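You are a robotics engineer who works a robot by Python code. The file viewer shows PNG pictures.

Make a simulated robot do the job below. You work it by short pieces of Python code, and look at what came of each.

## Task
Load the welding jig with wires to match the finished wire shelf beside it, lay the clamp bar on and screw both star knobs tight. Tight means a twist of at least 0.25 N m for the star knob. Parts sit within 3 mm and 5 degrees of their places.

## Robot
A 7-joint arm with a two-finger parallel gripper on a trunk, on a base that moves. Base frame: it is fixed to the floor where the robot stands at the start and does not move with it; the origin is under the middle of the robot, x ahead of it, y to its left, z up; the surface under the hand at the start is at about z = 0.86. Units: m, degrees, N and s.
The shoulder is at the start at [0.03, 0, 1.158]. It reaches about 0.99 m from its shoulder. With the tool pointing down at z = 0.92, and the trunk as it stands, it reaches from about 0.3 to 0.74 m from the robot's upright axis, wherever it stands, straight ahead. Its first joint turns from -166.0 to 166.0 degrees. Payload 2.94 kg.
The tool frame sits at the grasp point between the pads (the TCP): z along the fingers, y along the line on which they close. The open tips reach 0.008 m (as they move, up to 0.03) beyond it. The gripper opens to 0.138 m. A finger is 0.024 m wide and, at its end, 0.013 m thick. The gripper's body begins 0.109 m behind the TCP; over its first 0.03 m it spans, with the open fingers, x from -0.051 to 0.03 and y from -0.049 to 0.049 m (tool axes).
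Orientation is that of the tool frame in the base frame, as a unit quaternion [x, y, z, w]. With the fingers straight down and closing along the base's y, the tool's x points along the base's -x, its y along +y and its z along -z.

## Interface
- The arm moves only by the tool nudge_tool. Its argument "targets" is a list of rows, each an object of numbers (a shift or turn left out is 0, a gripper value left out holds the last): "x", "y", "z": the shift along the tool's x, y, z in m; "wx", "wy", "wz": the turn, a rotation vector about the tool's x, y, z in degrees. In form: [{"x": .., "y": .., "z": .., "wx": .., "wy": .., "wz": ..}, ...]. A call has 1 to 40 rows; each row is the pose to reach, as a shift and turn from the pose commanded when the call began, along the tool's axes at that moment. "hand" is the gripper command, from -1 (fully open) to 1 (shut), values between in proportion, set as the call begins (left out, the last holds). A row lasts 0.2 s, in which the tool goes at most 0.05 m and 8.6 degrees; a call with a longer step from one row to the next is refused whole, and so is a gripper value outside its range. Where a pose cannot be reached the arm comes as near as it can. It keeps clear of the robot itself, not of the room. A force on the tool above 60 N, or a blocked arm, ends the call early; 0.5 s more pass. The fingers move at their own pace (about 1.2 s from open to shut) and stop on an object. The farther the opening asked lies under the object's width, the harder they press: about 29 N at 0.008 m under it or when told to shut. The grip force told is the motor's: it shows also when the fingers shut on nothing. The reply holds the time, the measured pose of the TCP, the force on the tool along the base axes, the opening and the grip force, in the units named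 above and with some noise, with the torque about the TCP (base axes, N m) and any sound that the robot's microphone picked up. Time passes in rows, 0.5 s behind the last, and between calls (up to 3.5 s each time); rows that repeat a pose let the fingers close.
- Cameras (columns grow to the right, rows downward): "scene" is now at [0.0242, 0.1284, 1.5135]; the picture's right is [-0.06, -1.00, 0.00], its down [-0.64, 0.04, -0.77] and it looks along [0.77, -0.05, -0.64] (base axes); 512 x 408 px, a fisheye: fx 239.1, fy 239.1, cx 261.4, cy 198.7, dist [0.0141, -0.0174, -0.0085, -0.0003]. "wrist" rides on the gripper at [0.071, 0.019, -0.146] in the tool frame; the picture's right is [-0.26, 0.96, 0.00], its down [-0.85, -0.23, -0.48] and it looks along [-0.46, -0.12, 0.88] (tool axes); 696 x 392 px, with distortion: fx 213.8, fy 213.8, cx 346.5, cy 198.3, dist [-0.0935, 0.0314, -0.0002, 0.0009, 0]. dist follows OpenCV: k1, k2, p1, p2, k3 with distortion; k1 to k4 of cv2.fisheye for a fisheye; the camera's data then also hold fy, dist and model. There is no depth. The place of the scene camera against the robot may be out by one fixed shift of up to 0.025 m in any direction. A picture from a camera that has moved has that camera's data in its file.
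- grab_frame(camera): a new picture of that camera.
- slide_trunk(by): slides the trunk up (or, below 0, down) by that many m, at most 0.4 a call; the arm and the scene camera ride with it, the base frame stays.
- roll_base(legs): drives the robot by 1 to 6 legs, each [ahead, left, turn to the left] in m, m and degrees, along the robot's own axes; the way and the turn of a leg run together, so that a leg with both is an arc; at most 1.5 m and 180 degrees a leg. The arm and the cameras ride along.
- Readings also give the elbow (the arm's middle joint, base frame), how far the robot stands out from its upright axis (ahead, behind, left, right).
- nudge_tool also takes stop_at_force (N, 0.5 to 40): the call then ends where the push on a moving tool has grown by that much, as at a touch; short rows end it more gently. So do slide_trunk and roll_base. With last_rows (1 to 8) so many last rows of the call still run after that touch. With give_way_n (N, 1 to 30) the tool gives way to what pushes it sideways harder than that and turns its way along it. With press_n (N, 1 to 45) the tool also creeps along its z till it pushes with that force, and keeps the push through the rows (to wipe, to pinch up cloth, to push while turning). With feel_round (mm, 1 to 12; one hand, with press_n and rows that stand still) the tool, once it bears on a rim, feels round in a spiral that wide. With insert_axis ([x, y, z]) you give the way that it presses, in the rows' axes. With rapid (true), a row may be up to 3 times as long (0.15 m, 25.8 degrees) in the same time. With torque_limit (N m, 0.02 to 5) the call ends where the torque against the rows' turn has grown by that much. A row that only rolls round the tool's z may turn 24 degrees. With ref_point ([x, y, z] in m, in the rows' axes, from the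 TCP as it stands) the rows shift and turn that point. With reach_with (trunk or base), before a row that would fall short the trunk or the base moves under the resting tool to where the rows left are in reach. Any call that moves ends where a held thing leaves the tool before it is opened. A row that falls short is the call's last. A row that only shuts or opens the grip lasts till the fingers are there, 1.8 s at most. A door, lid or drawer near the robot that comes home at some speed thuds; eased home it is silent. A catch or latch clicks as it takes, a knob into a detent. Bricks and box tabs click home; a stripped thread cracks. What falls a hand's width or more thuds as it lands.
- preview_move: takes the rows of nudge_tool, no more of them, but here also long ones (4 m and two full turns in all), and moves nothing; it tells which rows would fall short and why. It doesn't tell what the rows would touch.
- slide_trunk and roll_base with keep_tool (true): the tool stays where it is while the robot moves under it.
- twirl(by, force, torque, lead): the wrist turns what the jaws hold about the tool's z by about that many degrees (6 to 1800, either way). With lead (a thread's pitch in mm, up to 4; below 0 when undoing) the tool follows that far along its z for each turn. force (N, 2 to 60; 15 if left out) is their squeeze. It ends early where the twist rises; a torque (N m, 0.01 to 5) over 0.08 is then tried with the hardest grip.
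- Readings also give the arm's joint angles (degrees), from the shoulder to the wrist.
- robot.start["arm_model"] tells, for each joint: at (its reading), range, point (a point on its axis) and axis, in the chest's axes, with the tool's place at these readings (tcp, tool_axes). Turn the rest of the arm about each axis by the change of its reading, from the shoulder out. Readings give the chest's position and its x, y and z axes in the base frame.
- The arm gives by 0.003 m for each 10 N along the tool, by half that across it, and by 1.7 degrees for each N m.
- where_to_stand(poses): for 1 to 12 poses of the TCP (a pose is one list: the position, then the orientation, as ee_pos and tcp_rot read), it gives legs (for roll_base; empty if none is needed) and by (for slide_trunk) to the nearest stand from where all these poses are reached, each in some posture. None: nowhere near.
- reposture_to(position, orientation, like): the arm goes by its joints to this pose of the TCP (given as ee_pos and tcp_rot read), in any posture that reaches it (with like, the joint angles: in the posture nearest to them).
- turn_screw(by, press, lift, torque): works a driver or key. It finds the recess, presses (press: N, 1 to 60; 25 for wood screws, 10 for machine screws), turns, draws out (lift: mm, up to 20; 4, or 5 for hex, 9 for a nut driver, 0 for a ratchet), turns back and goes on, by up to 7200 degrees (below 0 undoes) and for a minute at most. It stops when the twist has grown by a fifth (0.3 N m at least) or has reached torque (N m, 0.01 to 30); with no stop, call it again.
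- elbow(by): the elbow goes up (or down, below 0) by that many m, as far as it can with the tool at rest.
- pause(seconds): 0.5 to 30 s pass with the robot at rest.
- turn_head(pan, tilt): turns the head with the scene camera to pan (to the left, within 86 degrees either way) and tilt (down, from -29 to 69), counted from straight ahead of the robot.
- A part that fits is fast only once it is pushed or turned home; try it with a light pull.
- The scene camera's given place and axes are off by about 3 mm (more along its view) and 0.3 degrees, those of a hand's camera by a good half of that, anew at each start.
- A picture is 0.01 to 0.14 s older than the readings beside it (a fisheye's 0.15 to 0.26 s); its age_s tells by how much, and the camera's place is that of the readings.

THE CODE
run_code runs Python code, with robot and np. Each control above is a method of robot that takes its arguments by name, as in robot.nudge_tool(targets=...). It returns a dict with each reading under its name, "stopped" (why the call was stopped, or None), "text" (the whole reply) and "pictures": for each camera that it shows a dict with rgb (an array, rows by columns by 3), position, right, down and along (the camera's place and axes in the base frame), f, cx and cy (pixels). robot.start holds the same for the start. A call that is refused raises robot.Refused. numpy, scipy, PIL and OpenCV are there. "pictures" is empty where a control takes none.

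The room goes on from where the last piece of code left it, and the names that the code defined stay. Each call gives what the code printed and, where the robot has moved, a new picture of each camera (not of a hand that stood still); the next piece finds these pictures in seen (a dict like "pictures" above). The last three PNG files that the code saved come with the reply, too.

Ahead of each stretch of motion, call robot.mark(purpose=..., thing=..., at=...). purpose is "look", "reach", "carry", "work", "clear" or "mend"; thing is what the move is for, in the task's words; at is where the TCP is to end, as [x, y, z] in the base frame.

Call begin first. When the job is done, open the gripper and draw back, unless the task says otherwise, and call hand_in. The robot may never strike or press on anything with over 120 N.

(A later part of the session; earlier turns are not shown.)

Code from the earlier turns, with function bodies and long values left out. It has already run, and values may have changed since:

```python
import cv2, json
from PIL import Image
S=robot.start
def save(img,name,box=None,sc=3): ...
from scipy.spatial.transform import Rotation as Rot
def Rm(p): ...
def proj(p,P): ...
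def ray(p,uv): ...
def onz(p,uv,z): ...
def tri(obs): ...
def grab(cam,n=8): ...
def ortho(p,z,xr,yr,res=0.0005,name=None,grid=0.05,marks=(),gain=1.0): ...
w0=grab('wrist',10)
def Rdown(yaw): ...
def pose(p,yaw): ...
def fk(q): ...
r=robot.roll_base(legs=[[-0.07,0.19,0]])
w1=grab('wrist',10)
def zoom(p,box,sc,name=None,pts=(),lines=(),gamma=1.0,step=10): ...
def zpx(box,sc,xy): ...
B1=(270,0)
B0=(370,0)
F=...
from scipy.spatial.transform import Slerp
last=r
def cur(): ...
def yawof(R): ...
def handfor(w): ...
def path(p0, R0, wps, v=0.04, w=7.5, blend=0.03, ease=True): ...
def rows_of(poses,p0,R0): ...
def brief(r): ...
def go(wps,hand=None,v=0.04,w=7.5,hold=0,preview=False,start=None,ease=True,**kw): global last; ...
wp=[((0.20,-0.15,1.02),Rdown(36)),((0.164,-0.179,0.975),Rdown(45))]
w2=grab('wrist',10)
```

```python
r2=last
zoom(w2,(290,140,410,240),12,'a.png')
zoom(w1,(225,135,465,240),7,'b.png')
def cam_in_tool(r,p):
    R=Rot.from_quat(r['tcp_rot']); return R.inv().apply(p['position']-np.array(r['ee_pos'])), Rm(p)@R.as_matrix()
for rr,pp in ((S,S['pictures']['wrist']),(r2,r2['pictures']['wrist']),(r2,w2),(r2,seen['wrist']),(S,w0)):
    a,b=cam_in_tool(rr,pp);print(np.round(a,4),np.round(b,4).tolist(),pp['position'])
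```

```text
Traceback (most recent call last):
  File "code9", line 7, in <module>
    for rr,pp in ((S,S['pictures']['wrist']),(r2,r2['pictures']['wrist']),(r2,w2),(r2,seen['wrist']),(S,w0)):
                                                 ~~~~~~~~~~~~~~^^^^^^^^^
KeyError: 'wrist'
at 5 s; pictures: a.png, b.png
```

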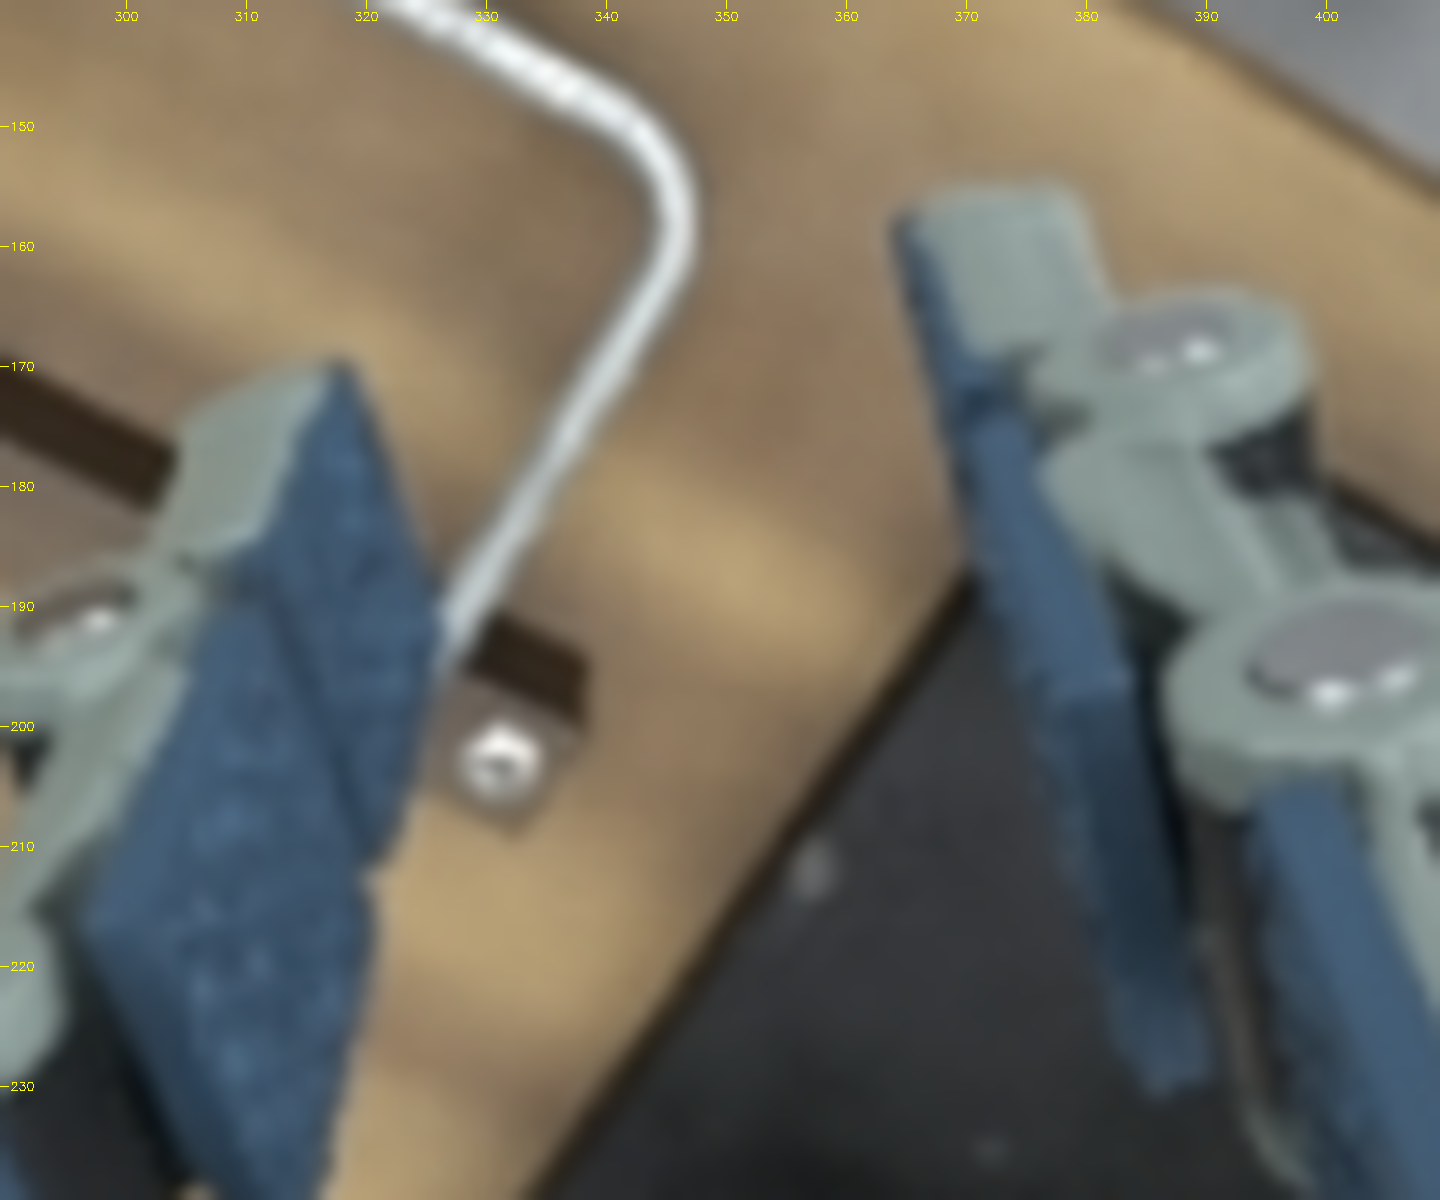

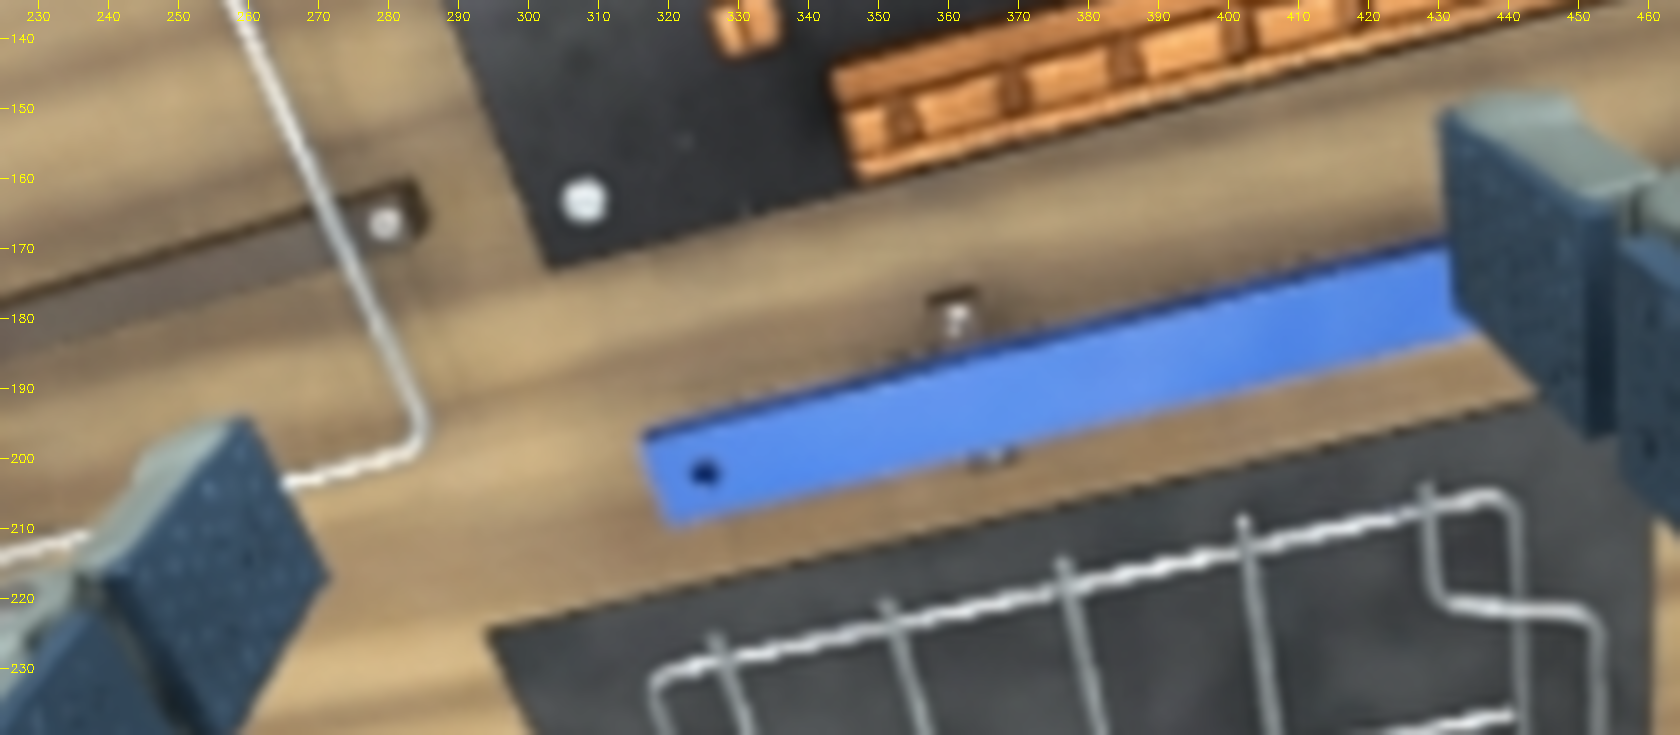

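```python
for rr,pp in ((S,S['pictures']['wrist']),(r2,w2),(r2,seen['wrist']),(S,w0),(r,w1)):
    if 'ee_pos' not in rr: continue
    a,b=cam_in_tool(rr,pp);print(np.round(a,4),np.round(b,4).tolist(),pp['position'])
CT=np.array([0.071,0.019,-0.146]); CR=cam_in_tool(S,w0)[1]
tc=dict(w0); tc['position']=CT; tc['right'],tc['down'],tc['along']=CR
def onplane(p,uv,ax,val):
    v=ray(p,uv)[0]; return p['position']+v*(val-p['position'][ax])/v[ax]
b=(290,140)
for nm,xy,x in (('L near',(343,355),0.012),('L far',(450,630),-0.012),('R near',(888,215),0.012)):
    print(nm,np.round(onplane(tc,zpx(b,12,xy),0,x),4))
b=(225,135)
for nm,xy,x in (('L near',(247,415),0.012),('L far',(330,577),-0.012),('R near',(1437,115),0.012),('R far',(1453,312),-0.012)):
    print('open',nm,np.round(onplane(tc,zpx(b,7,xy),0,x),4))
```

```text
[ 0.0698  0.0194 -0.1454] [[-0.2614, 0.9652, -0.0008], [-0.8488, -0.2302, -0.4761], [-0.4597, -0.1239, 0.8794]] [ 0.3528 -0.1837  1.2835]
[ 0.0712  0.0191 -0.1461] [[-0.2607, 0.9653, 0.0005], [-0.8497, -0.2293, -0.475], [-0.4585, -0.1243, 0.88]] [ 0.0996 -0.2151  1.1216]
[ 0.0712  0.0191 -0.1461] [[-0.2607, 0.9653, 0.0005], [-0.8497, -0.2293, -0.475], [-0.4585, -0.1243, 0.88]] [ 0.0996 -0.2151  1.1216]
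[ 0.0698  0.0194 -0.1454] [[-0.2614, 0.9652, -0.0008], [-0.8488, -0.2302, -0.4761], [-0.4597, -0.1239, 0.8794]] [ 0.3528 -0.1837  1.2835]
[ 0.0707  0.0196 -0.1447] [[-0.2607, 0.9654, 0.0], [-0.849, -0.2292, -0.4761], [-0.4595, -0.1241, 0.8794]] [0.2821 0.006  1.2824]
L near [ 0.012  -0.0232  0.0346]
L far [-0.012  -0.0224  0.0344]
R near [0.012  0.0185 0.0341]
open L near [ 0.012  -0.0722  0.0111]
open L far [-0.012  -0.0723  0.0111]
open R near [0.012  0.0682 0.0103]
open R far [-0.012   0.0681  0.0106]
at 5 s; pictures: none, as the robot has not moved
```

```python
from scipy.optimize import least_squares
from scipy import ndimage as ndi
VW={'w0':w0,'w1':w1,'w2':w2}
LM={'fs_nl':(0.2295,-0.163,0.880),'fs_nr':(0.2295,-0.377,0.880),'fs_fl':(0.388,-0.163,0.88),'fs_fr':(0.388,-0.377,0.88),
 'ps_fr':(0.3993,-0.1059,0.871),'ps_nr':(0.180,-0.1059,0.871),'ps_fl':(0.3993,0.324,0.871),'ps_nl':(0.180,0.324,0.871),
 'hp_fr':(0.3138,-0.0654,0.891),'hp_nr':(0.2655,-0.0654,0.891),'hp_fl':(0.3138,0.2835,0.891),'hp_nl':(0.2655,0.2835,0.891),
 'sh_r':(0.2897,-0.095,0.898),'sh_l':(0.2897,0.313,0.898)}
LM={k:np.array(v) for k,v in LM.items()}
def patch(p,X,h=0.016,res=0.0002):
    n=int(round(h/res)); g=np.arange(n,-n-1,-1)*res
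    Y,Xx=np.meshgrid(X[1]+g,X[0]+g); uv=proj(p,np.stack([Xx,Y,np.full_like(Y,X[2])],-1)).astype(np.float32)
    return cv2.remap(p['rgb'],uv[...,0],uv[...,1],cv2.INTER_CUBIC),Xx,Y
def blob(p,X,kind):
    h=0.02 if kind=='sh' else 0.013
    im,Xx,Y=patch(p,X,h); f=im.astype(float)
    g=f[...,0]-0.3*f[...,2] if kind=='hp' else f[...,2]
    n=g.shape[0]//2; rr=np.hypot(Xx-X[0],Y-X[1]); R0={'sh':0.012,'hp':0.005}.get(kind,0.005)
    hi=np.percentile(g[rr<R0],60); lo=np.percentile(g[rr>h*0.8],40)
    m=ndi.binary_fill_holes(g>lo+0.5*(hi-lo)); lab,nl=ndi.label(m)
    if nl==0: return None,im
    k=np.argmax([((lab==i+1)&(rr<R0)).sum() for i in range(nl)])+1; m=lab==k
    c=np.array([Xx[m].mean(),Y[m].mean(),X[2]]); im=im.copy(); im[m^ndi.binary_erosion(m)]=(255,0,0)
    return proj(p,c),im
def find(vn,names=None,p=None):
    p=p or VW[vn]; out={};ims=[]
    for k in (names or LM):
        uv=proj(p,LM[k]); d=(LM[k]-p['position'])@p['along']
        if d<0.03 or not(4<uv[0]<692 and 4<uv[1]<388): continue
        c=(LM[k]-p['position'])@Rm(p).T
        if np.hypot(c[0],c[1])/c[2]>2.0: continue
        u,im=blob(p,LM[k],k[:2]); im=cv2.resize(im,(118,118)); cv2.putText(im,vn+' '+k,(2,11),0,0.38,(0,255,255),1); ims.append(im)
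        if u is not None: out[k]=u
    return out,ims
def montage(ims,name,n=14):
    ims=ims+[np.zeros_like(ims[0])]*((-len(ims))%n)
    Image.fromarray(np.vstack([np.hstack(ims[i:i+n]) for i in range(0,len(ims),n)])).save(name)
OB={};al=[]
for vn in VW:
    OB[vn],ims=find(vn); al+=ims
montage(al,'a.png',10)
```

```text
at 5 s; pictures: a.png
```

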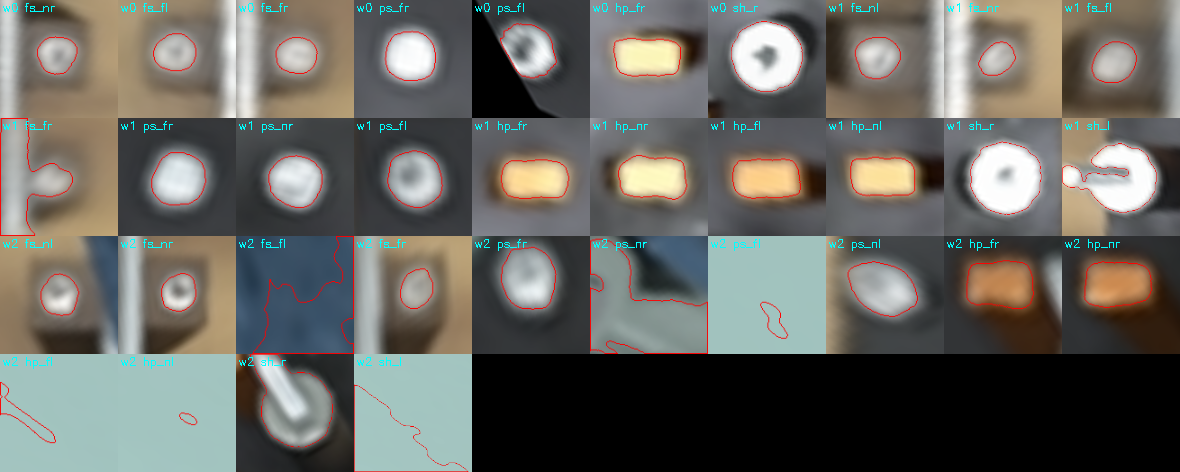

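```python
for vn,ks in {'w0':['ps_fl'],'w1':['fs_fr','sh_l'],'w2':['fs_fl','ps_nr','ps_fl','hp_fl','hp_nl','sh_l','sh_r']}.items():
    for k in ks: OB[vn].pop(k,None)
OB['w2']['sh_r']=proj(w2,LM['sh_r']+np.array([(59-55)*0.04/118,-(297-236-59)*0.04/118,0]))
CT=np.array([0.0708,0.0193,-0.1457]); CR=Rot.from_matrix(np.mean([cam_in_tool(a,b)[1] for a,b in ((S,w0),(r,w1),(r2,w2))],0)).as_matrix()
tc['position']=CT; tc['right'],tc['down'],tc['along']=CR
b=(225,135)
TIPS=[((0.012,-0.069,0.008),zpx(b,7,(247,415))),((-0.012,-0.069,0.008),zpx(b,7,(330,577))),((0.012,0.069,0.008),zpx(b,7,(1437,115))),((-0.012,0.069,0.008),zpx(b,7,(1453,312)))]
def corr(p,m,e=None):
    q=dict(p); R=Rm(p)
    q['position']=p['position']+m[:3]@R
    R2=Rot.from_rotvec(m[3:6]).as_matrix().T@R
    if e is not None:
        q['position']=q['position']+e[:3]; R2=R2@Rot.from_rotvec(e[3:6]).as_matrix().T
    q['right'],q['down'],q['along']=R2
    return q
def BA(verbose=True,tipw=0.7):
    global MT,EV
    vs=list(OB); ks=[k for k in LM if sum(k in OB[v] for v in vs)>=2]
    def un(x): return x[:6],x[6:6+6*len(vs)].reshape(-1,6),x[6+6*len(vs):].reshape(-1,3)
    def res(x):
        m,e,P=un(x); out=[m[:3]/0.0017,m[3:]/0.003,(e[:,:3]/0.0004).ravel(),(e[:,3:]/0.001).ravel()]
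        for i,v in enumerate(vs):
            idx=[j for j,k in enumerate(ks) if k in OB[v]]
            if idx: out.append(((proj(corr(VW[v],m,e[i]),P[idx])-np.array([OB[v][ks[j]] for j in idx]))/0.3).ravel())
        out.append(((proj(corr(tc,m),[t[0] for t in TIPS])-np.array([t[1] for t in TIPS]))/tipw).ravel())
        return np.concatenate(out)
    x0=np.r_[np.zeros(6+6*len(vs)),np.array([LM[k] for k in ks]).ravel()]
    s=least_squares(res,x0,loss='soft_l1',f_scale=2,x_scale=0.001); m,e,P=un(s.x)
    sd=np.sqrt(np.diag(np.linalg.inv(s.jac.T@s.jac)))
    MT=m; EV=dict(zip(vs,e))
    for k,p in zip(ks,P): LM[k]=p
    if verbose:
        print('mount mm(tool)',np.round(m[:3]@CR*1e3,2),'deg',np.round(np.degrees(m[3:]),3),'sd',np.round(sd[:3]*1e3,2),np.round(np.degrees(sd[3:6]),3),'rms',np.sqrt(np.mean(s.fun**2)).round(2))
        for k,p in zip(ks,P): print(k,np.round(p,4),{v:np.round(proj(V(v),p)-OB[v][k],1).tolist() for v in vs if k in OB[v] and np.abs(proj(V(v),p)-OB[v][k]).max()>0.6})
        print('tips',np.round(proj(corr(tc,m),[t[0] for t in TIPS])-np.array([t[1] for t in TIPS]),2).tolist())
def V(v): return corr(VW[v],MT,EV.get(v))
BA()
b=(290,140); t2=corr(tc,MT)
for nm,xy,x in (('L near',(343,355),0.012),('L far',(450,630),-0.012),('R near',(888,215),0.012)):
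    print(nm,np.round(onplane(t2,zpx(b,12,xy),0,x),4))
```

```text
mount mm(tool) [-1.02  1.23 -0.65] deg [ 0.037 -0.004 -0.091] sd [0.56 0.48 0.65] [0.126 0.141 0.106] rms 0.34
fs_nl [ 0.2306 -0.1614  0.8783] {}
fs_nr [ 0.2307 -0.3766  0.8797] {}
fs_fl [ 0.3895 -0.1616  0.8775] {}
fs_fr [ 0.3892 -0.3762  0.8809] {}
ps_fr [ 0.3995 -0.1049  0.8739] {}
hp_fr [ 0.3142 -0.0647  0.8933] {}
hp_nr [ 0.2663 -0.0647  0.8936] {}
sh_r [ 0.2905 -0.0945  0.8991] {}
tips [[0.1, -0.2], [0.27, 0.27], [-0.08, -0.15], [0.21, 0.39]]
L near [ 0.012  -0.021   0.0311]
L far [-0.012  -0.0204  0.0319]
R near [0.012  0.02   0.0309]
at 5 s; pictures: none, as the robot has not moved
```

```python
def samp(p,P):
    uv=proj(p,P).astype(np.float32); f=p.get('flt',p['rgb']).astype(np.float32)
    sh=uv.shape[:-1]; uv=uv.reshape(-1,sh[-1],2)
    return cv2.remap(f,uv[...,0],uv[...,1],cv2.INTER_CUBIC).reshape(sh+(3,))
def wirepts(p,A,B,h=0.008,step=0.01,mode='ratio',wmin=0.003,wmax=0.009):
    A=np.array(A,float);B=np.array(B,float);L=np.linalg.norm(B-A);d=(B-A)/L; out=[]
    for s in np.arange(0,L+1e-9,step):
        C=A+d*s; v=C-p['position']; n=np.cross(d,v); n/=np.linalg.norm(n)
        uv=proj(p,C)
        c=v@Rm(p).T
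        if c[2]<0.02 or np.hypot(c[0],c[1])/c[2]>2 or not(6<uv[0]<690 and 6<uv[1]<386): continue
        t=np.linspace(-h,h,81); P=C+t[None,:,None]*n+np.linspace(-0.004,0.004,9)[:,None,None]*d
        f=samp(p,P).mean(0)
        g=f[:,2]/(f[:,0]+1) if mode=='ratio' else f[:,2]
        k=np.argmax(g[15:66])+15; l0=np.median(g[:12]); r0=np.median(g[-12:]); pk=g[k]
        if mode=='ratio':
            if not(0.88<pk<1.2) or max(l0,r0)>0.85: continue
            fr=0.5
        else:
            if pk-max(l0,r0)<25: continue
            fr=0.35
        a=k;tl=l0+fr*(pk-l0);tr=r0+fr*(pk-r0)
        while a>0 and g[a]>tl:a-=1
        b=k
        while b<80 and g[b]>tr:b+=1
        if a==0 or b==80: continue
        ta=np.interp(tl,[g[a],g[a+1]],[t[a],t[a+1]]);tb=np.interp(tr,[g[b],g[b-1]],[t[b],t[b-1]])
        if not wmin<tb-ta<wmax: continue
        out.append((C+n*(ta+tb)/2,tb-ta))
    return out
def linedist(p,X,A,d):
    v=X-p['position']; n=np.cross(d,v); n/=np.linalg.norm(n,axis=-1,keepdims=True)
    return ((A-p['position'])*n).sum(-1)
def fsides(x):
    cx,cy,z,yaw,L,W=x[:6]; R=Rot.from_euler('z',yaw)
    if len(x)>6: R=Rot.from_euler('xy',x[6:8])*R
    c=[np.array([cx,cy,z])+R.apply([a*L/2,b*W/2,0]) for a,b in((1,1),(-1,1),(-1,-1),(1,-1))]
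    return [(c[i],c[(i+1)%4]) for i in range(4)]
def inset(A,B,e): d=(B-A)/np.linalg.norm(B-A); return A+d*e,B-d*e
x=np.array([0.311,-0.27,0.8815,0,0.3,0.19])
for it in range(2):
    D=[(v,i,wirepts(V(v),*inset(*s,0.02))) for v in ('w0','w1','w2') for i,s in enumerate(fsides(x))]
    D=[d for d in D if len(d[2])]
    def res(x):
        s=fsides(x); return np.concatenate([linedist(V(v),np.array([q[0] for q in pts]),s[i][0],(s[i][1]-s[i][0])) for v,i,pts in D])*1e3
    s=least_squares(res,x,loss='soft_l1',f_scale=0.3,x_scale=0.001);x=s.x
print(np.round(x,4),np.degrees(x[3]))
S4=fsides(x)
for v,i,pts in D: print(v,i,len(pts),'w %.1f'%(np.median([q[1] for q in pts])*1e3),np.round(np.median(linedist(V(v),np.array([q[0] for q in pts]),S4[i][0],S4[i][1]-S4[i][0]))*1e3,2))
FR=x; print(S4[1][0])
ortho(V('w2'),x[2],(0.145,0.215),(-0.23,-0.16),0.00008,'a.png',grid=0.005,marks=[S4[1][0]])
```

```text
[ 3.101e-01 -2.691e-01  8.825e-01 -5.000e-04  2.983e-01  1.896e-01] -0.030138357812723098
w0 0 19 w 5.9 -0.19
w0 2 23 w 6.4 0.05
w0 3 15 w 6.6 -0.13
w1 0 24 w 6.6 0.19
w1 1 15 w 5.7 -0.14
w1 2 24 w 6.2 -0.01
w1 3 4 w 6.6 -0.38
w2 0 2 w 5.4 -0.04
w2 1 15 w 5.5 0.14
w2 2 24 w 5.4 -0.02
w2 3 15 w 5.6 1.0
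[ 0.16100783 -0.17427143  0.88251424]
at 5 s; pictures: a.png
```

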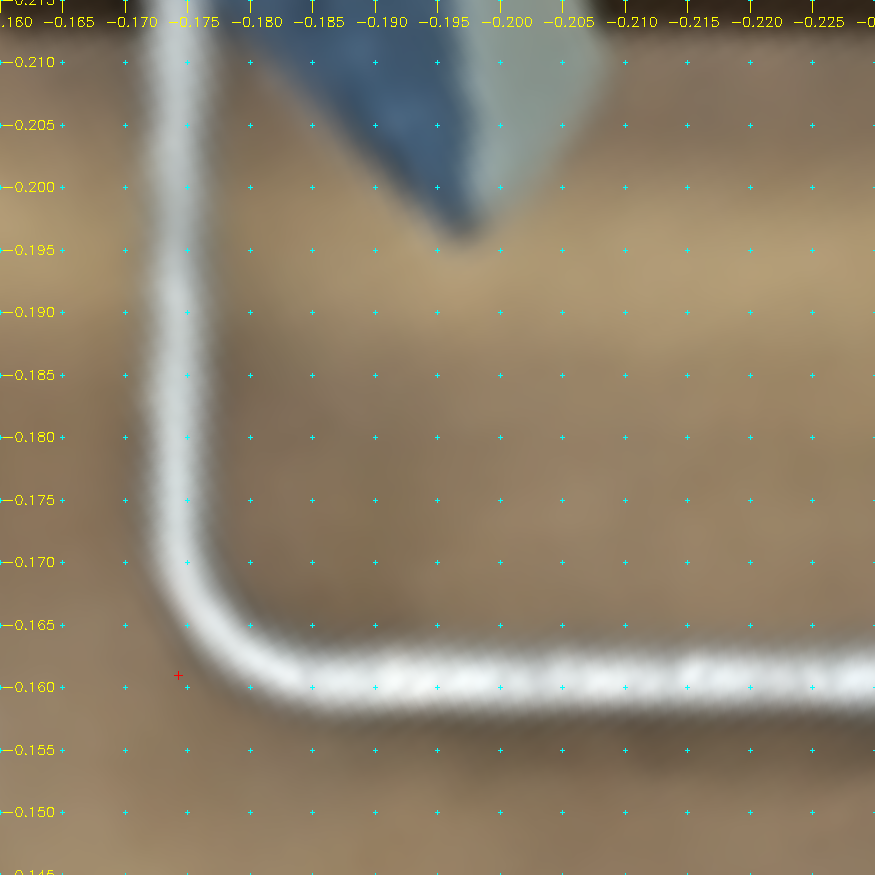

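```python
robot.mark(purpose="reach",thing="frame wire",at=[0.167,-0.1806,0.907])
go([((0.167,-0.1806,0.935),Rdown(45)),((0.167,-0.1806,0.907),Rdown(45))],hand=handfor(0.024),v=0.025,hold=1)
w3=grab('wrist',10);VW['w3']=w3;r3=last
def tippts(r,zt=0.031):
    R=Rot.from_quat(r['tcp_rot']);w=r['gripper_width']
    return [np.array(r['ee_pos'])+R.apply([a*0.012,b*w/2,zt]) for a in(1,-1) for b in(1,-1)]
zoom(V('w3'),(300,130,400,230),10,'a.png',pts=tippts(last))
ortho(V('w3'),0.882,(0.135,0.215),(-0.23,-0.15),0.0001,'b.png',grid=0.005)
OB['w3'],ims=find('w3');montage(ims,'c.png',10)
```

```text
t 6.3 pos [0.1655, -0.1808, 0.9063] yaw 44.77 z [-0.0052  0.0022 -1.    ] F [0.9, 0.0, 0.0] T [0.0, -0.02, 0.02] w 0.0238 g 0.0 q [70.5, 30.1, 11.6, 117.5, -10.9, 33.7, -96.2] stopped None
  >> joints allow a turn about the tool's z of: [330.0, -120.0]
at 6 s; pictures: scene, wrist, a.png, b.png, c.png
```

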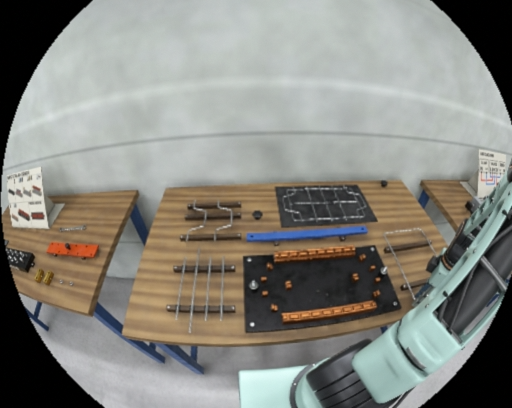

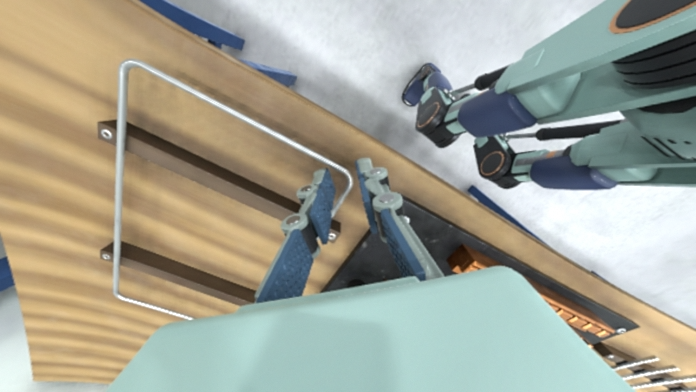

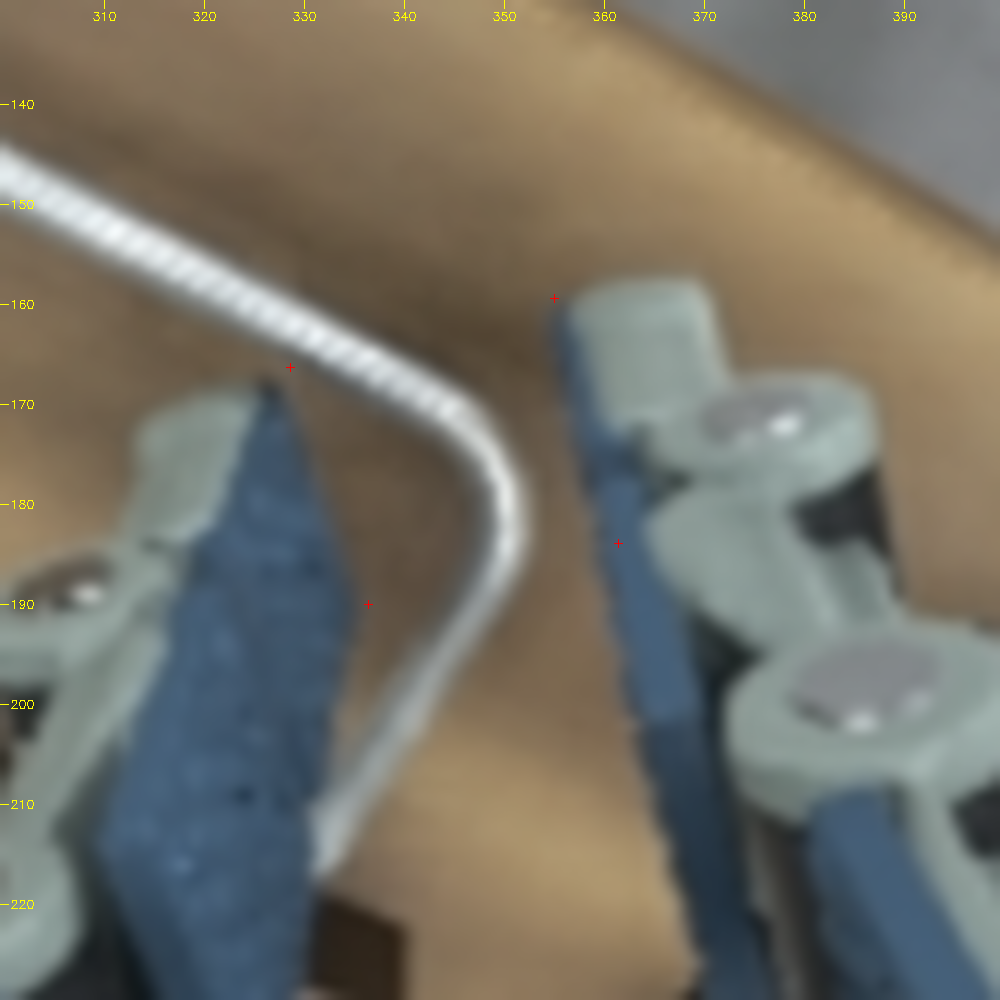

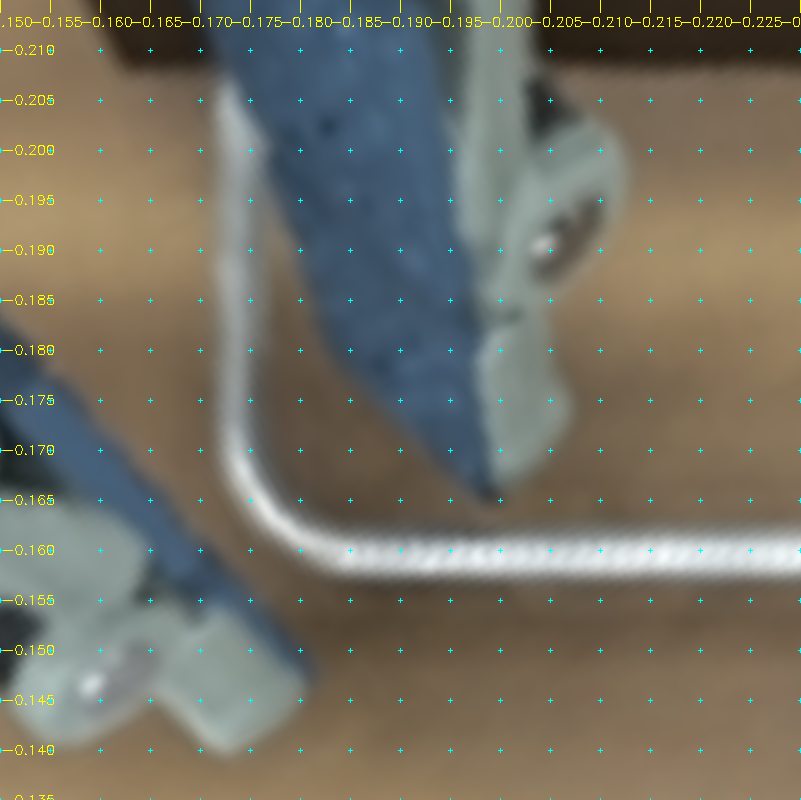

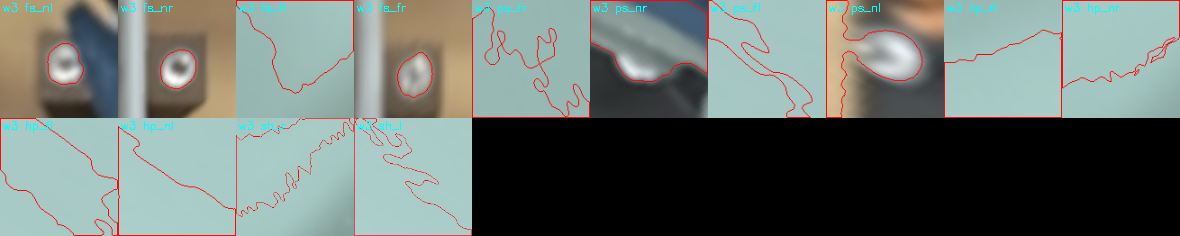

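```python
OB['w3']={k:v for k,v in OB['w3'].items() if k in('fs_nl','fs_nr','fs_fr')}
BA()
x=FR.copy()
for it in range(2):
    D=[(v,i,wirepts(V(v),*inset(*s,0.016))) for v in ('w0','w1','w2','w3') for i,s in enumerate(fsides(x))]
    D=[d for d in D if len(d[2])]
    def res(x):
        s=fsides(x); return np.concatenate([linedist(V(v),np.array([q[0] for q in pts]),s[i][0],(s[i][1]-s[i][0])) for v,i,pts in D])*1e3
    s=least_squares(res,x,loss='soft_l1',f_scale=0.3,x_scale=0.001);x=s.x
print(np.round(x,4).tolist(),np.degrees(x[3]))
S4=fsides(x)
for v,i,pts in D: print(v,i,len(pts),'w %.1f'%(np.median([q[1] for q in pts])*1e3),np.round(np.median(linedist(V(v),np.array([q[0] for q in pts]),S4[i][0],S4[i][1]-S4[i][0]))*1e3,2))
FR=x
def toolpose(p):  # tool pose from a raw wrist picture
    R=Rot.from_matrix(Rm(p).T@CR); return p['position']-R.apply(CT),R
def toolV(v):
    q=V(v); t=corr(tc,MT); R=Rot.from_matrix(Rm(q).T@Rm(t)); return q['position']-R.apply(t['position']),R
for v in VW: a,b=toolV(v); print(v,np.round(a,4),np.round(toolpose(VW[v])[0],4),round(yawof(b),2),np.round(b.as_matrix()[:,2],4))
a,b=toolV('w3'); print('corner in tool',np.round(b.inv().apply(S4[1][0]-a),4))
t2=corr(tc,MT)
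for nm,xy,xx in (('L near',(270,378),0.012),('L far',(358,600),-0.012),('R near',(550,305),0.012)):
    print(nm,np.round(onplane(t2,zpx((300,130),10,xy),0,xx),4))
```

```text
mount mm(tool) [-1.12  1.1  -0.74] deg [ 0.089  0.016 -0.076] sd [0.54 0.47 0.65] [0.121 0.133 0.097] rms 0.38
fs_nl [ 0.2301 -0.1611  0.8781] {}
fs_nr [ 0.2302 -0.3769  0.879 ] {}
fs_fl [ 0.3894 -0.1616  0.8768] {}
fs_fr [ 0.3891 -0.3766  0.8799] {}
ps_fr [ 0.3994 -0.1047  0.8733] {}
hp_fr [ 0.314  -0.0646  0.8928] {}
hp_nr [ 0.266  -0.0645  0.8932] {}
sh_r [ 0.2902 -0.0944  0.8987] {}
tips [[0.13, -0.17], [0.3, 0.31], [-0.08, -0.17], [0.22, 0.36]]
[0.3098, -0.2692, 0.882, -0.0005, 0.2988, 0.1898] -0.03014422894273497
w0 0 20 w 6.1 -0.25
w0 2 23 w 6.4 0.11
w0 3 16 w 6.5 -0.11
w1 0 26 w 6.6 0.16
w1 1 16 w 5.7 -0.2
w1 2 26 w 6.2 -0.08
w1 3 6 w 6.6 -0.52
w2 0 3 w 5.6 0.09
w2 1 16 w 5.5 -0.0
w2 2 26 w 5.4 -0.0
w2 3 15 w 5.6 0.79
w3 1 15 w 5.0 0.24
w3 2 25 w 4.8 -0.02
w3 3 7 w 4.8 0.43
w0 [ 0.4233 -0.2032  1.1377] [ 0.4236 -0.2031  1.1378] -0.11 [-1.e-04  3.e-04 -1.e+00]
w1 [ 0.353  -0.0132  1.1369] [ 0.3529 -0.0134  1.1367] -0.1 [ 5.e-04 -2.e-04 -1.e+00]
w2 [ 0.1635 -0.1784  0.976 ] [ 0.1637 -0.1784  0.9761] 45.15 [ 2.8e-03  9.0e-04 -1.0e+00]
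w3 [ 0.1663 -0.1812  0.9068] [ 0.1659 -0.1811  0.9067] 44.66 [-0.0052  0.0016 -1.    ]
corner in tool [-0.0008  0.009   0.0249]
L near [ 0.012  -0.0132  0.03  ]
L far [-0.012  -0.0124  0.033 ]
R near [0.012  0.012  0.0302]
at 6 s; pictures: none, as the robot has not moved
```

```python
last=robot.nudge_tool(targets=[{'x':-0.0006}]*3,hand=1); brief(last)
w4=grab('wrist',8);VW['w4']=w4;r4=last
robot.mark(purpose="carry",thing="frame wire",at=[0.3785,0.252,0.914])
last=robot.nudge_tool(targets=[{'z':-z} for z in (0.003,0.008,0.014,0.02,0.023,0.023,0.023,0.023)]); brief(last)
w5=grab('wrist',8);VW['w5']=w5;r5=last
Image.fromarray(np.vstack([cv2.resize(w['rgb'][30:350,60:460],None,fx=2,fy=2,interpolation=cv2.INTER_CUBIC) for w in (w4,w5)])).save('a.png')
```

```text
t 7.4 pos [0.1654, -0.181, 0.9063] yaw 44.67 z [-0.0071  0.0014 -1.    ] F [-0.8, -0.2, -0.3] T [0.02, 0.02, -0.07] w 0.0134 g 29.1 q [70.5, 30.1, 11.6, 117.4, -10.9, 33.7, -96.0] stopped None
  >> mean force: [-0.42, -0.6, 0.26]
  >> joints allow a turn about the tool's z of: [330.0, -120.0]
t 9.1 pos [0.1671, -0.1805, 0.9291] yaw 44.67 z [-0.004 -0.006 -1.   ] F [-0.4, -0.2, -1.1] T [0.02, 0.08, 0.0] w 0.013 g 28.8 q [71.0, 27.1, 12.4, 117.5, -10.0, 36.2, -96.7] stopped None
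  >> mean force: [0.07, -0.23, -1.01]
  >> joints allow a turn about the tool's z of: [330.0, -120.0]
at 9 s; pictures: scene, wrist, a.png
```

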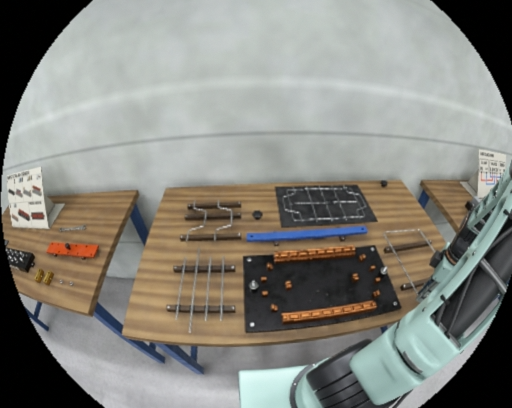

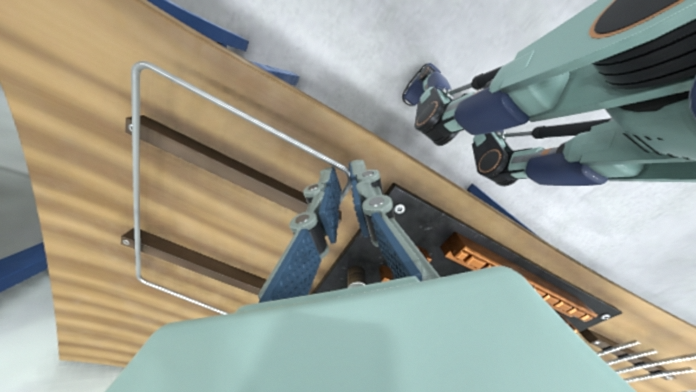

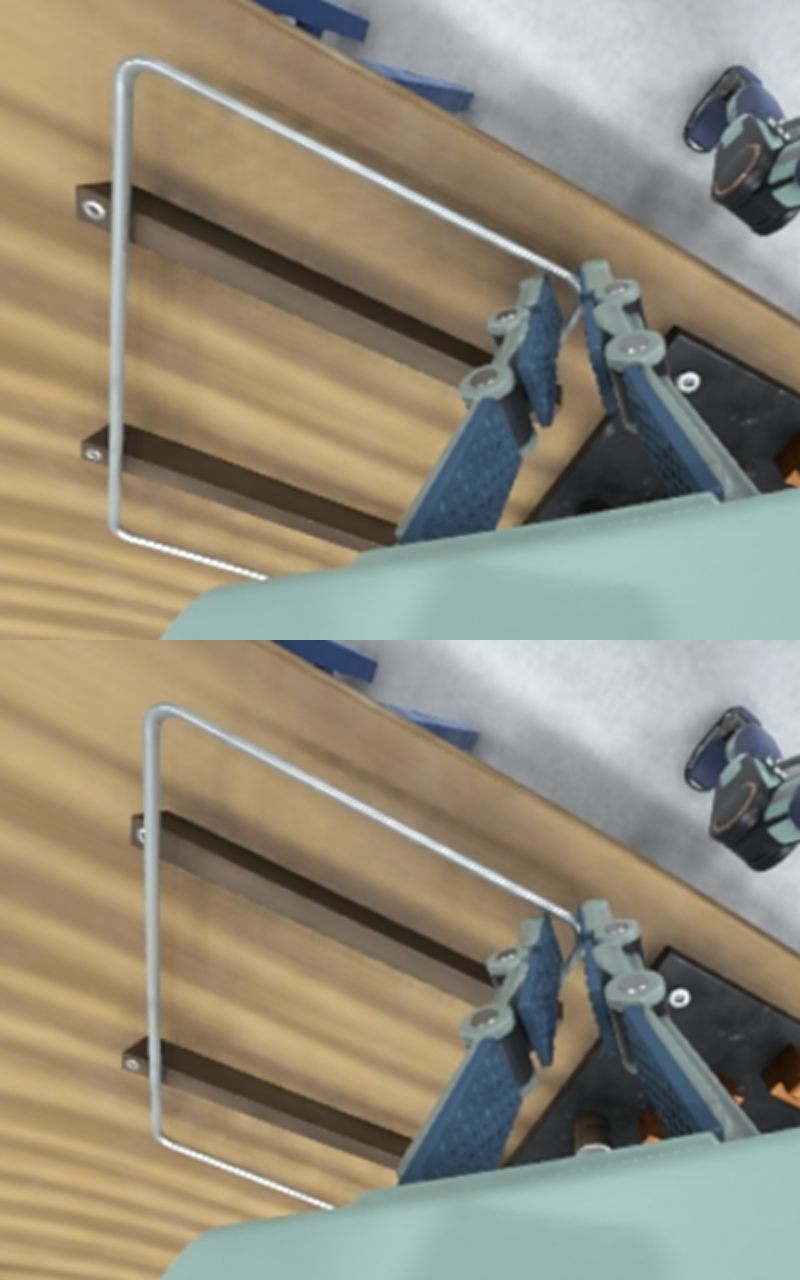

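```python
def fitframe(p,x0,L=0.2995,W=0.19,sides=(0,1,2,3),hs=(0.03,0.02,0.012,0.008,0.008),mode='ratio',prior=None):
    # x = cx,cy,z,yaw,rx,ry
    x=np.array(x0,float); full=lambda x:np.r_[x[:4],L,W,x[4:]]
    for h in hs:
        D=[(i,wirepts(p,*inset(*s,0.016),h=h,mode=mode)) for i,s in enumerate(fsides(full(x))) if i in sides]
        D=[d for d in D if len(d[1])]
        def res(x):
            s=fsides(full(x)); o=[linedist(p,np.array([q[0] for q in pts]),s[i][0],(s[i][1]-s[i][0]))*1e3 for i,pts in D]
            if prior: o.append(prior(x,s))
            return np.concatenate(o)
        s=least_squares(res,x,loss='soft_l1',f_scale=0.3,x_scale=0.001);x=s.x
    print('n',[(i,len(q)) for i,q in D],'rms',np.median(np.abs(s.fun)).round(2),'c',np.round(x[:3],4),'yaw,rx,ry',np.round(np.degrees(x[3:]),2))
    S4=fsides(full(x)); print(np.round([a for a,b in S4],4).tolist())
    return x,S4
x4,S44=fitframe(V('w4'),np.r_[FR[:4],0,0])
a,b=toolV('w5')
x5,S45=fitframe(V('w5'),np.r_[FR[:2],0.891,0,0.06,0.05])
a,b=toolV('w4');print(b.inv().apply(S44[1][0]-a))
a,b=toolV('w5');print(b.inv().apply(S45[1][0]-a))
zoom(V('w5'),(60,30,460,350),3,'a.png',lines=S45)
Image.fromarray(np.hstack([zoom(V(v),(310,140,390,230),10) for v in('w4','w5')])).save('b.png')
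```

```text
n [(1, 15), (2, 25), (3, 7)] rms 0.03 c [ 0.3084 -0.269   0.8813] yaw,rx,ry [ 0.38 -0.32 -0.1 ]
[[0.4575, -0.173, 0.881], [0.158, -0.175, 0.8805], [0.1593, -0.365, 0.8816], [0.4588, -0.363, 0.8821]]
n [(1, 15), (2, 27), (3, 11)] rms 0.04 c [ 0.3105 -0.2661  0.8918] yaw,rx,ry [1.   2.59 3.41]
[[0.4586, -0.1686, 0.8873], [0.1596, -0.1738, 0.9049], [0.1624, -0.3635, 0.8962], [0.4614, -0.3583, 0.8786]]
[0.0011462  0.00969952 0.02623009]
[0.00137086 0.00964292 0.02469131]
at 9 s; pictures: a.png, b.png
```

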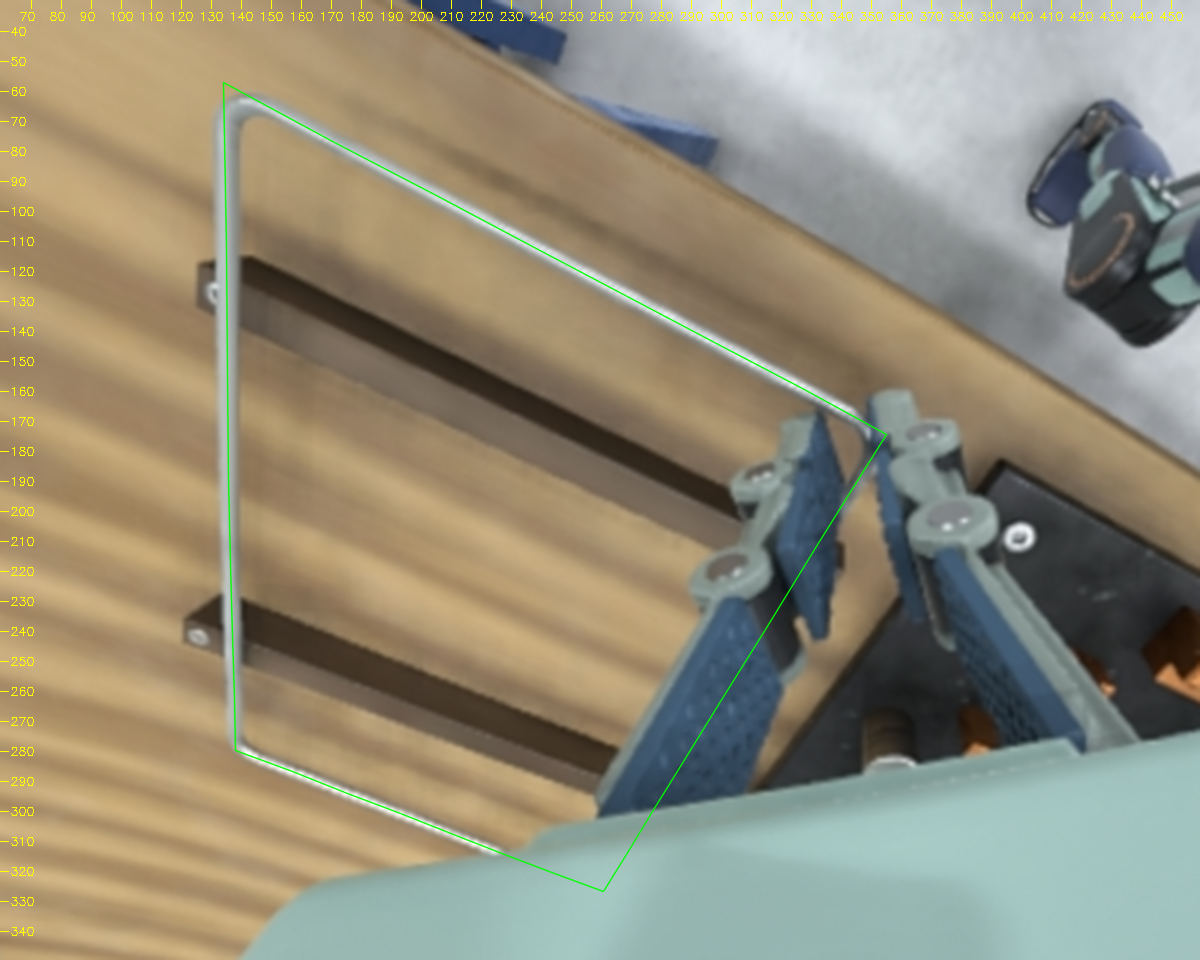

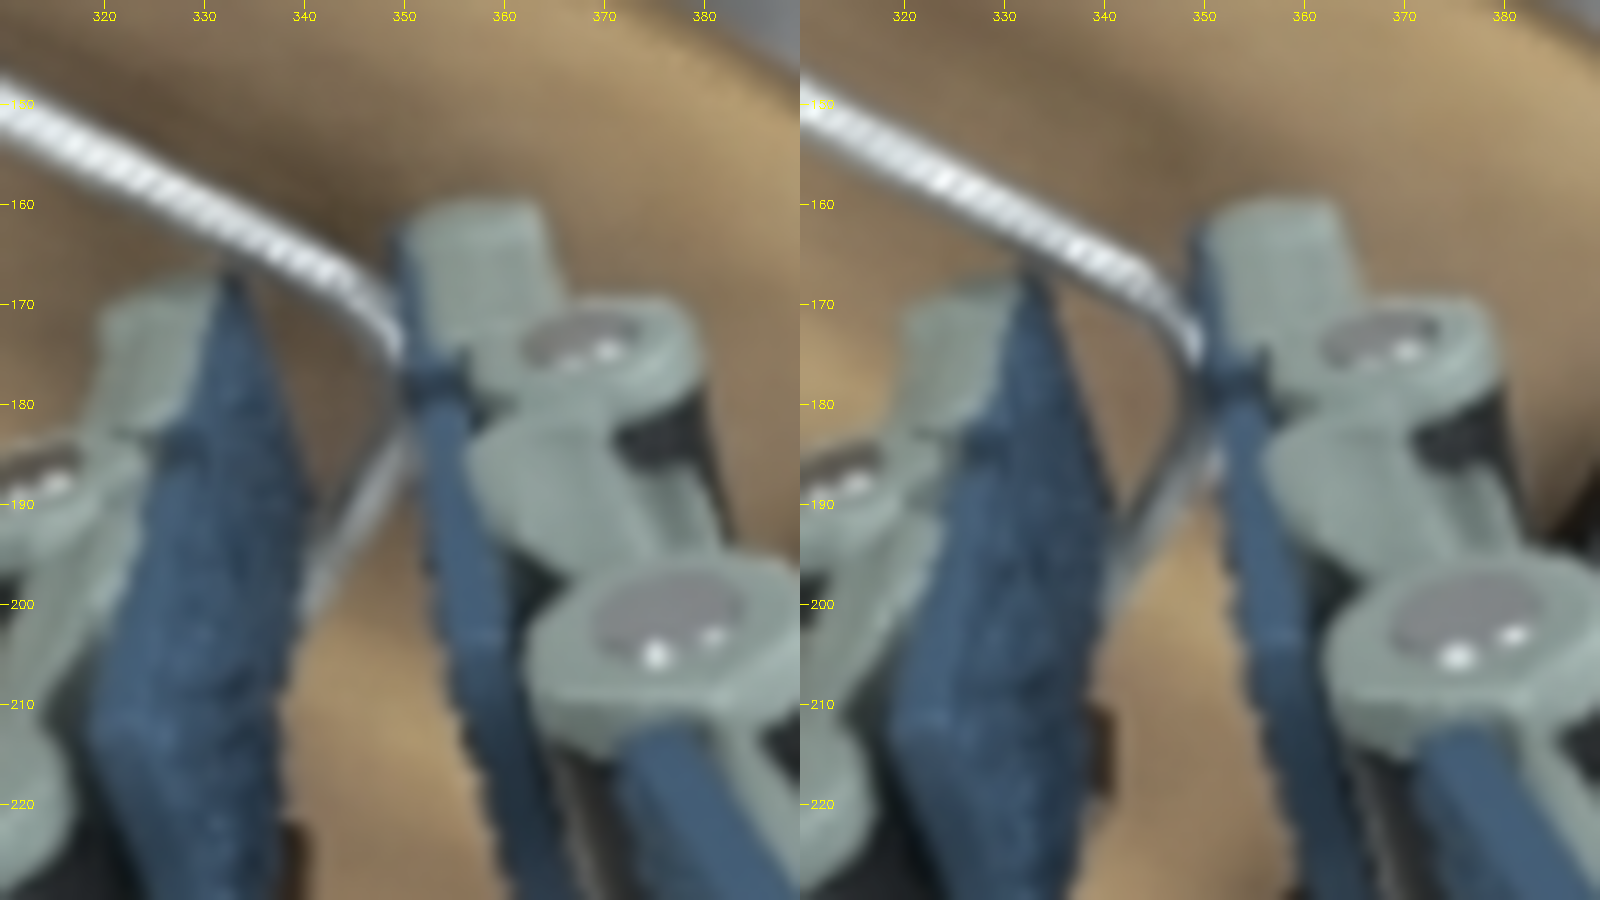

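```python
def FRot(x): return Rot.from_euler('xy',x[4:6])*Rot.from_euler('z',x[3])
p0,R0=toolV('w5'); G=p0+R0.apply([0,0,0.025])
dR=Rot.from_euler('xy',x5[4:6]).inv()
R1=dR*R0; p1=G+np.array([0,0,0.008])-R1.apply([0,0,0.025])
go([(p1,R1)],v=0.006,w=1.6,hold=4,start=(p0,R0))
w6=grab('wrist',8);VW['w6']=w6;r6=last
zoom(V('w6'),(60,30,460,350),3,'a.png')
x6,S46=fitframe(V('w6'),np.r_[x5[:2],0.908,x5[3],0.02,0.02])
```

```text
t 11.0 pos [0.1645, -0.1789, 0.9368] yaw 44.81 z [ 0.0555 -0.0506 -0.9972] F [-0.3, -0.4, -1.3] T [0.01, -0.04, -0.03] w 0.013 g 29.0 q [73.9, 24.0, 13.9, 121.3, -8.0, 31.5, -99.4] stopped None
  >> mean force: [-0.16, 0.13, -0.82]
  >> joints allow a turn about the tool's z of: [330.0, -120.0]
n [(1, 15), (2, 27), (3, 13)] rms 0.06 c [ 0.3105 -0.2662  0.8961] yaw,rx,ry [1.62 3.93 4.57]
[[0.4576, -0.1672, 0.8912], [0.1591, -0.1756, 0.9145], [0.1634, -0.3651, 0.901], [0.4619, -0.3567, 0.8778]]
at 11 s; pictures: scene, wrist, a.png
```

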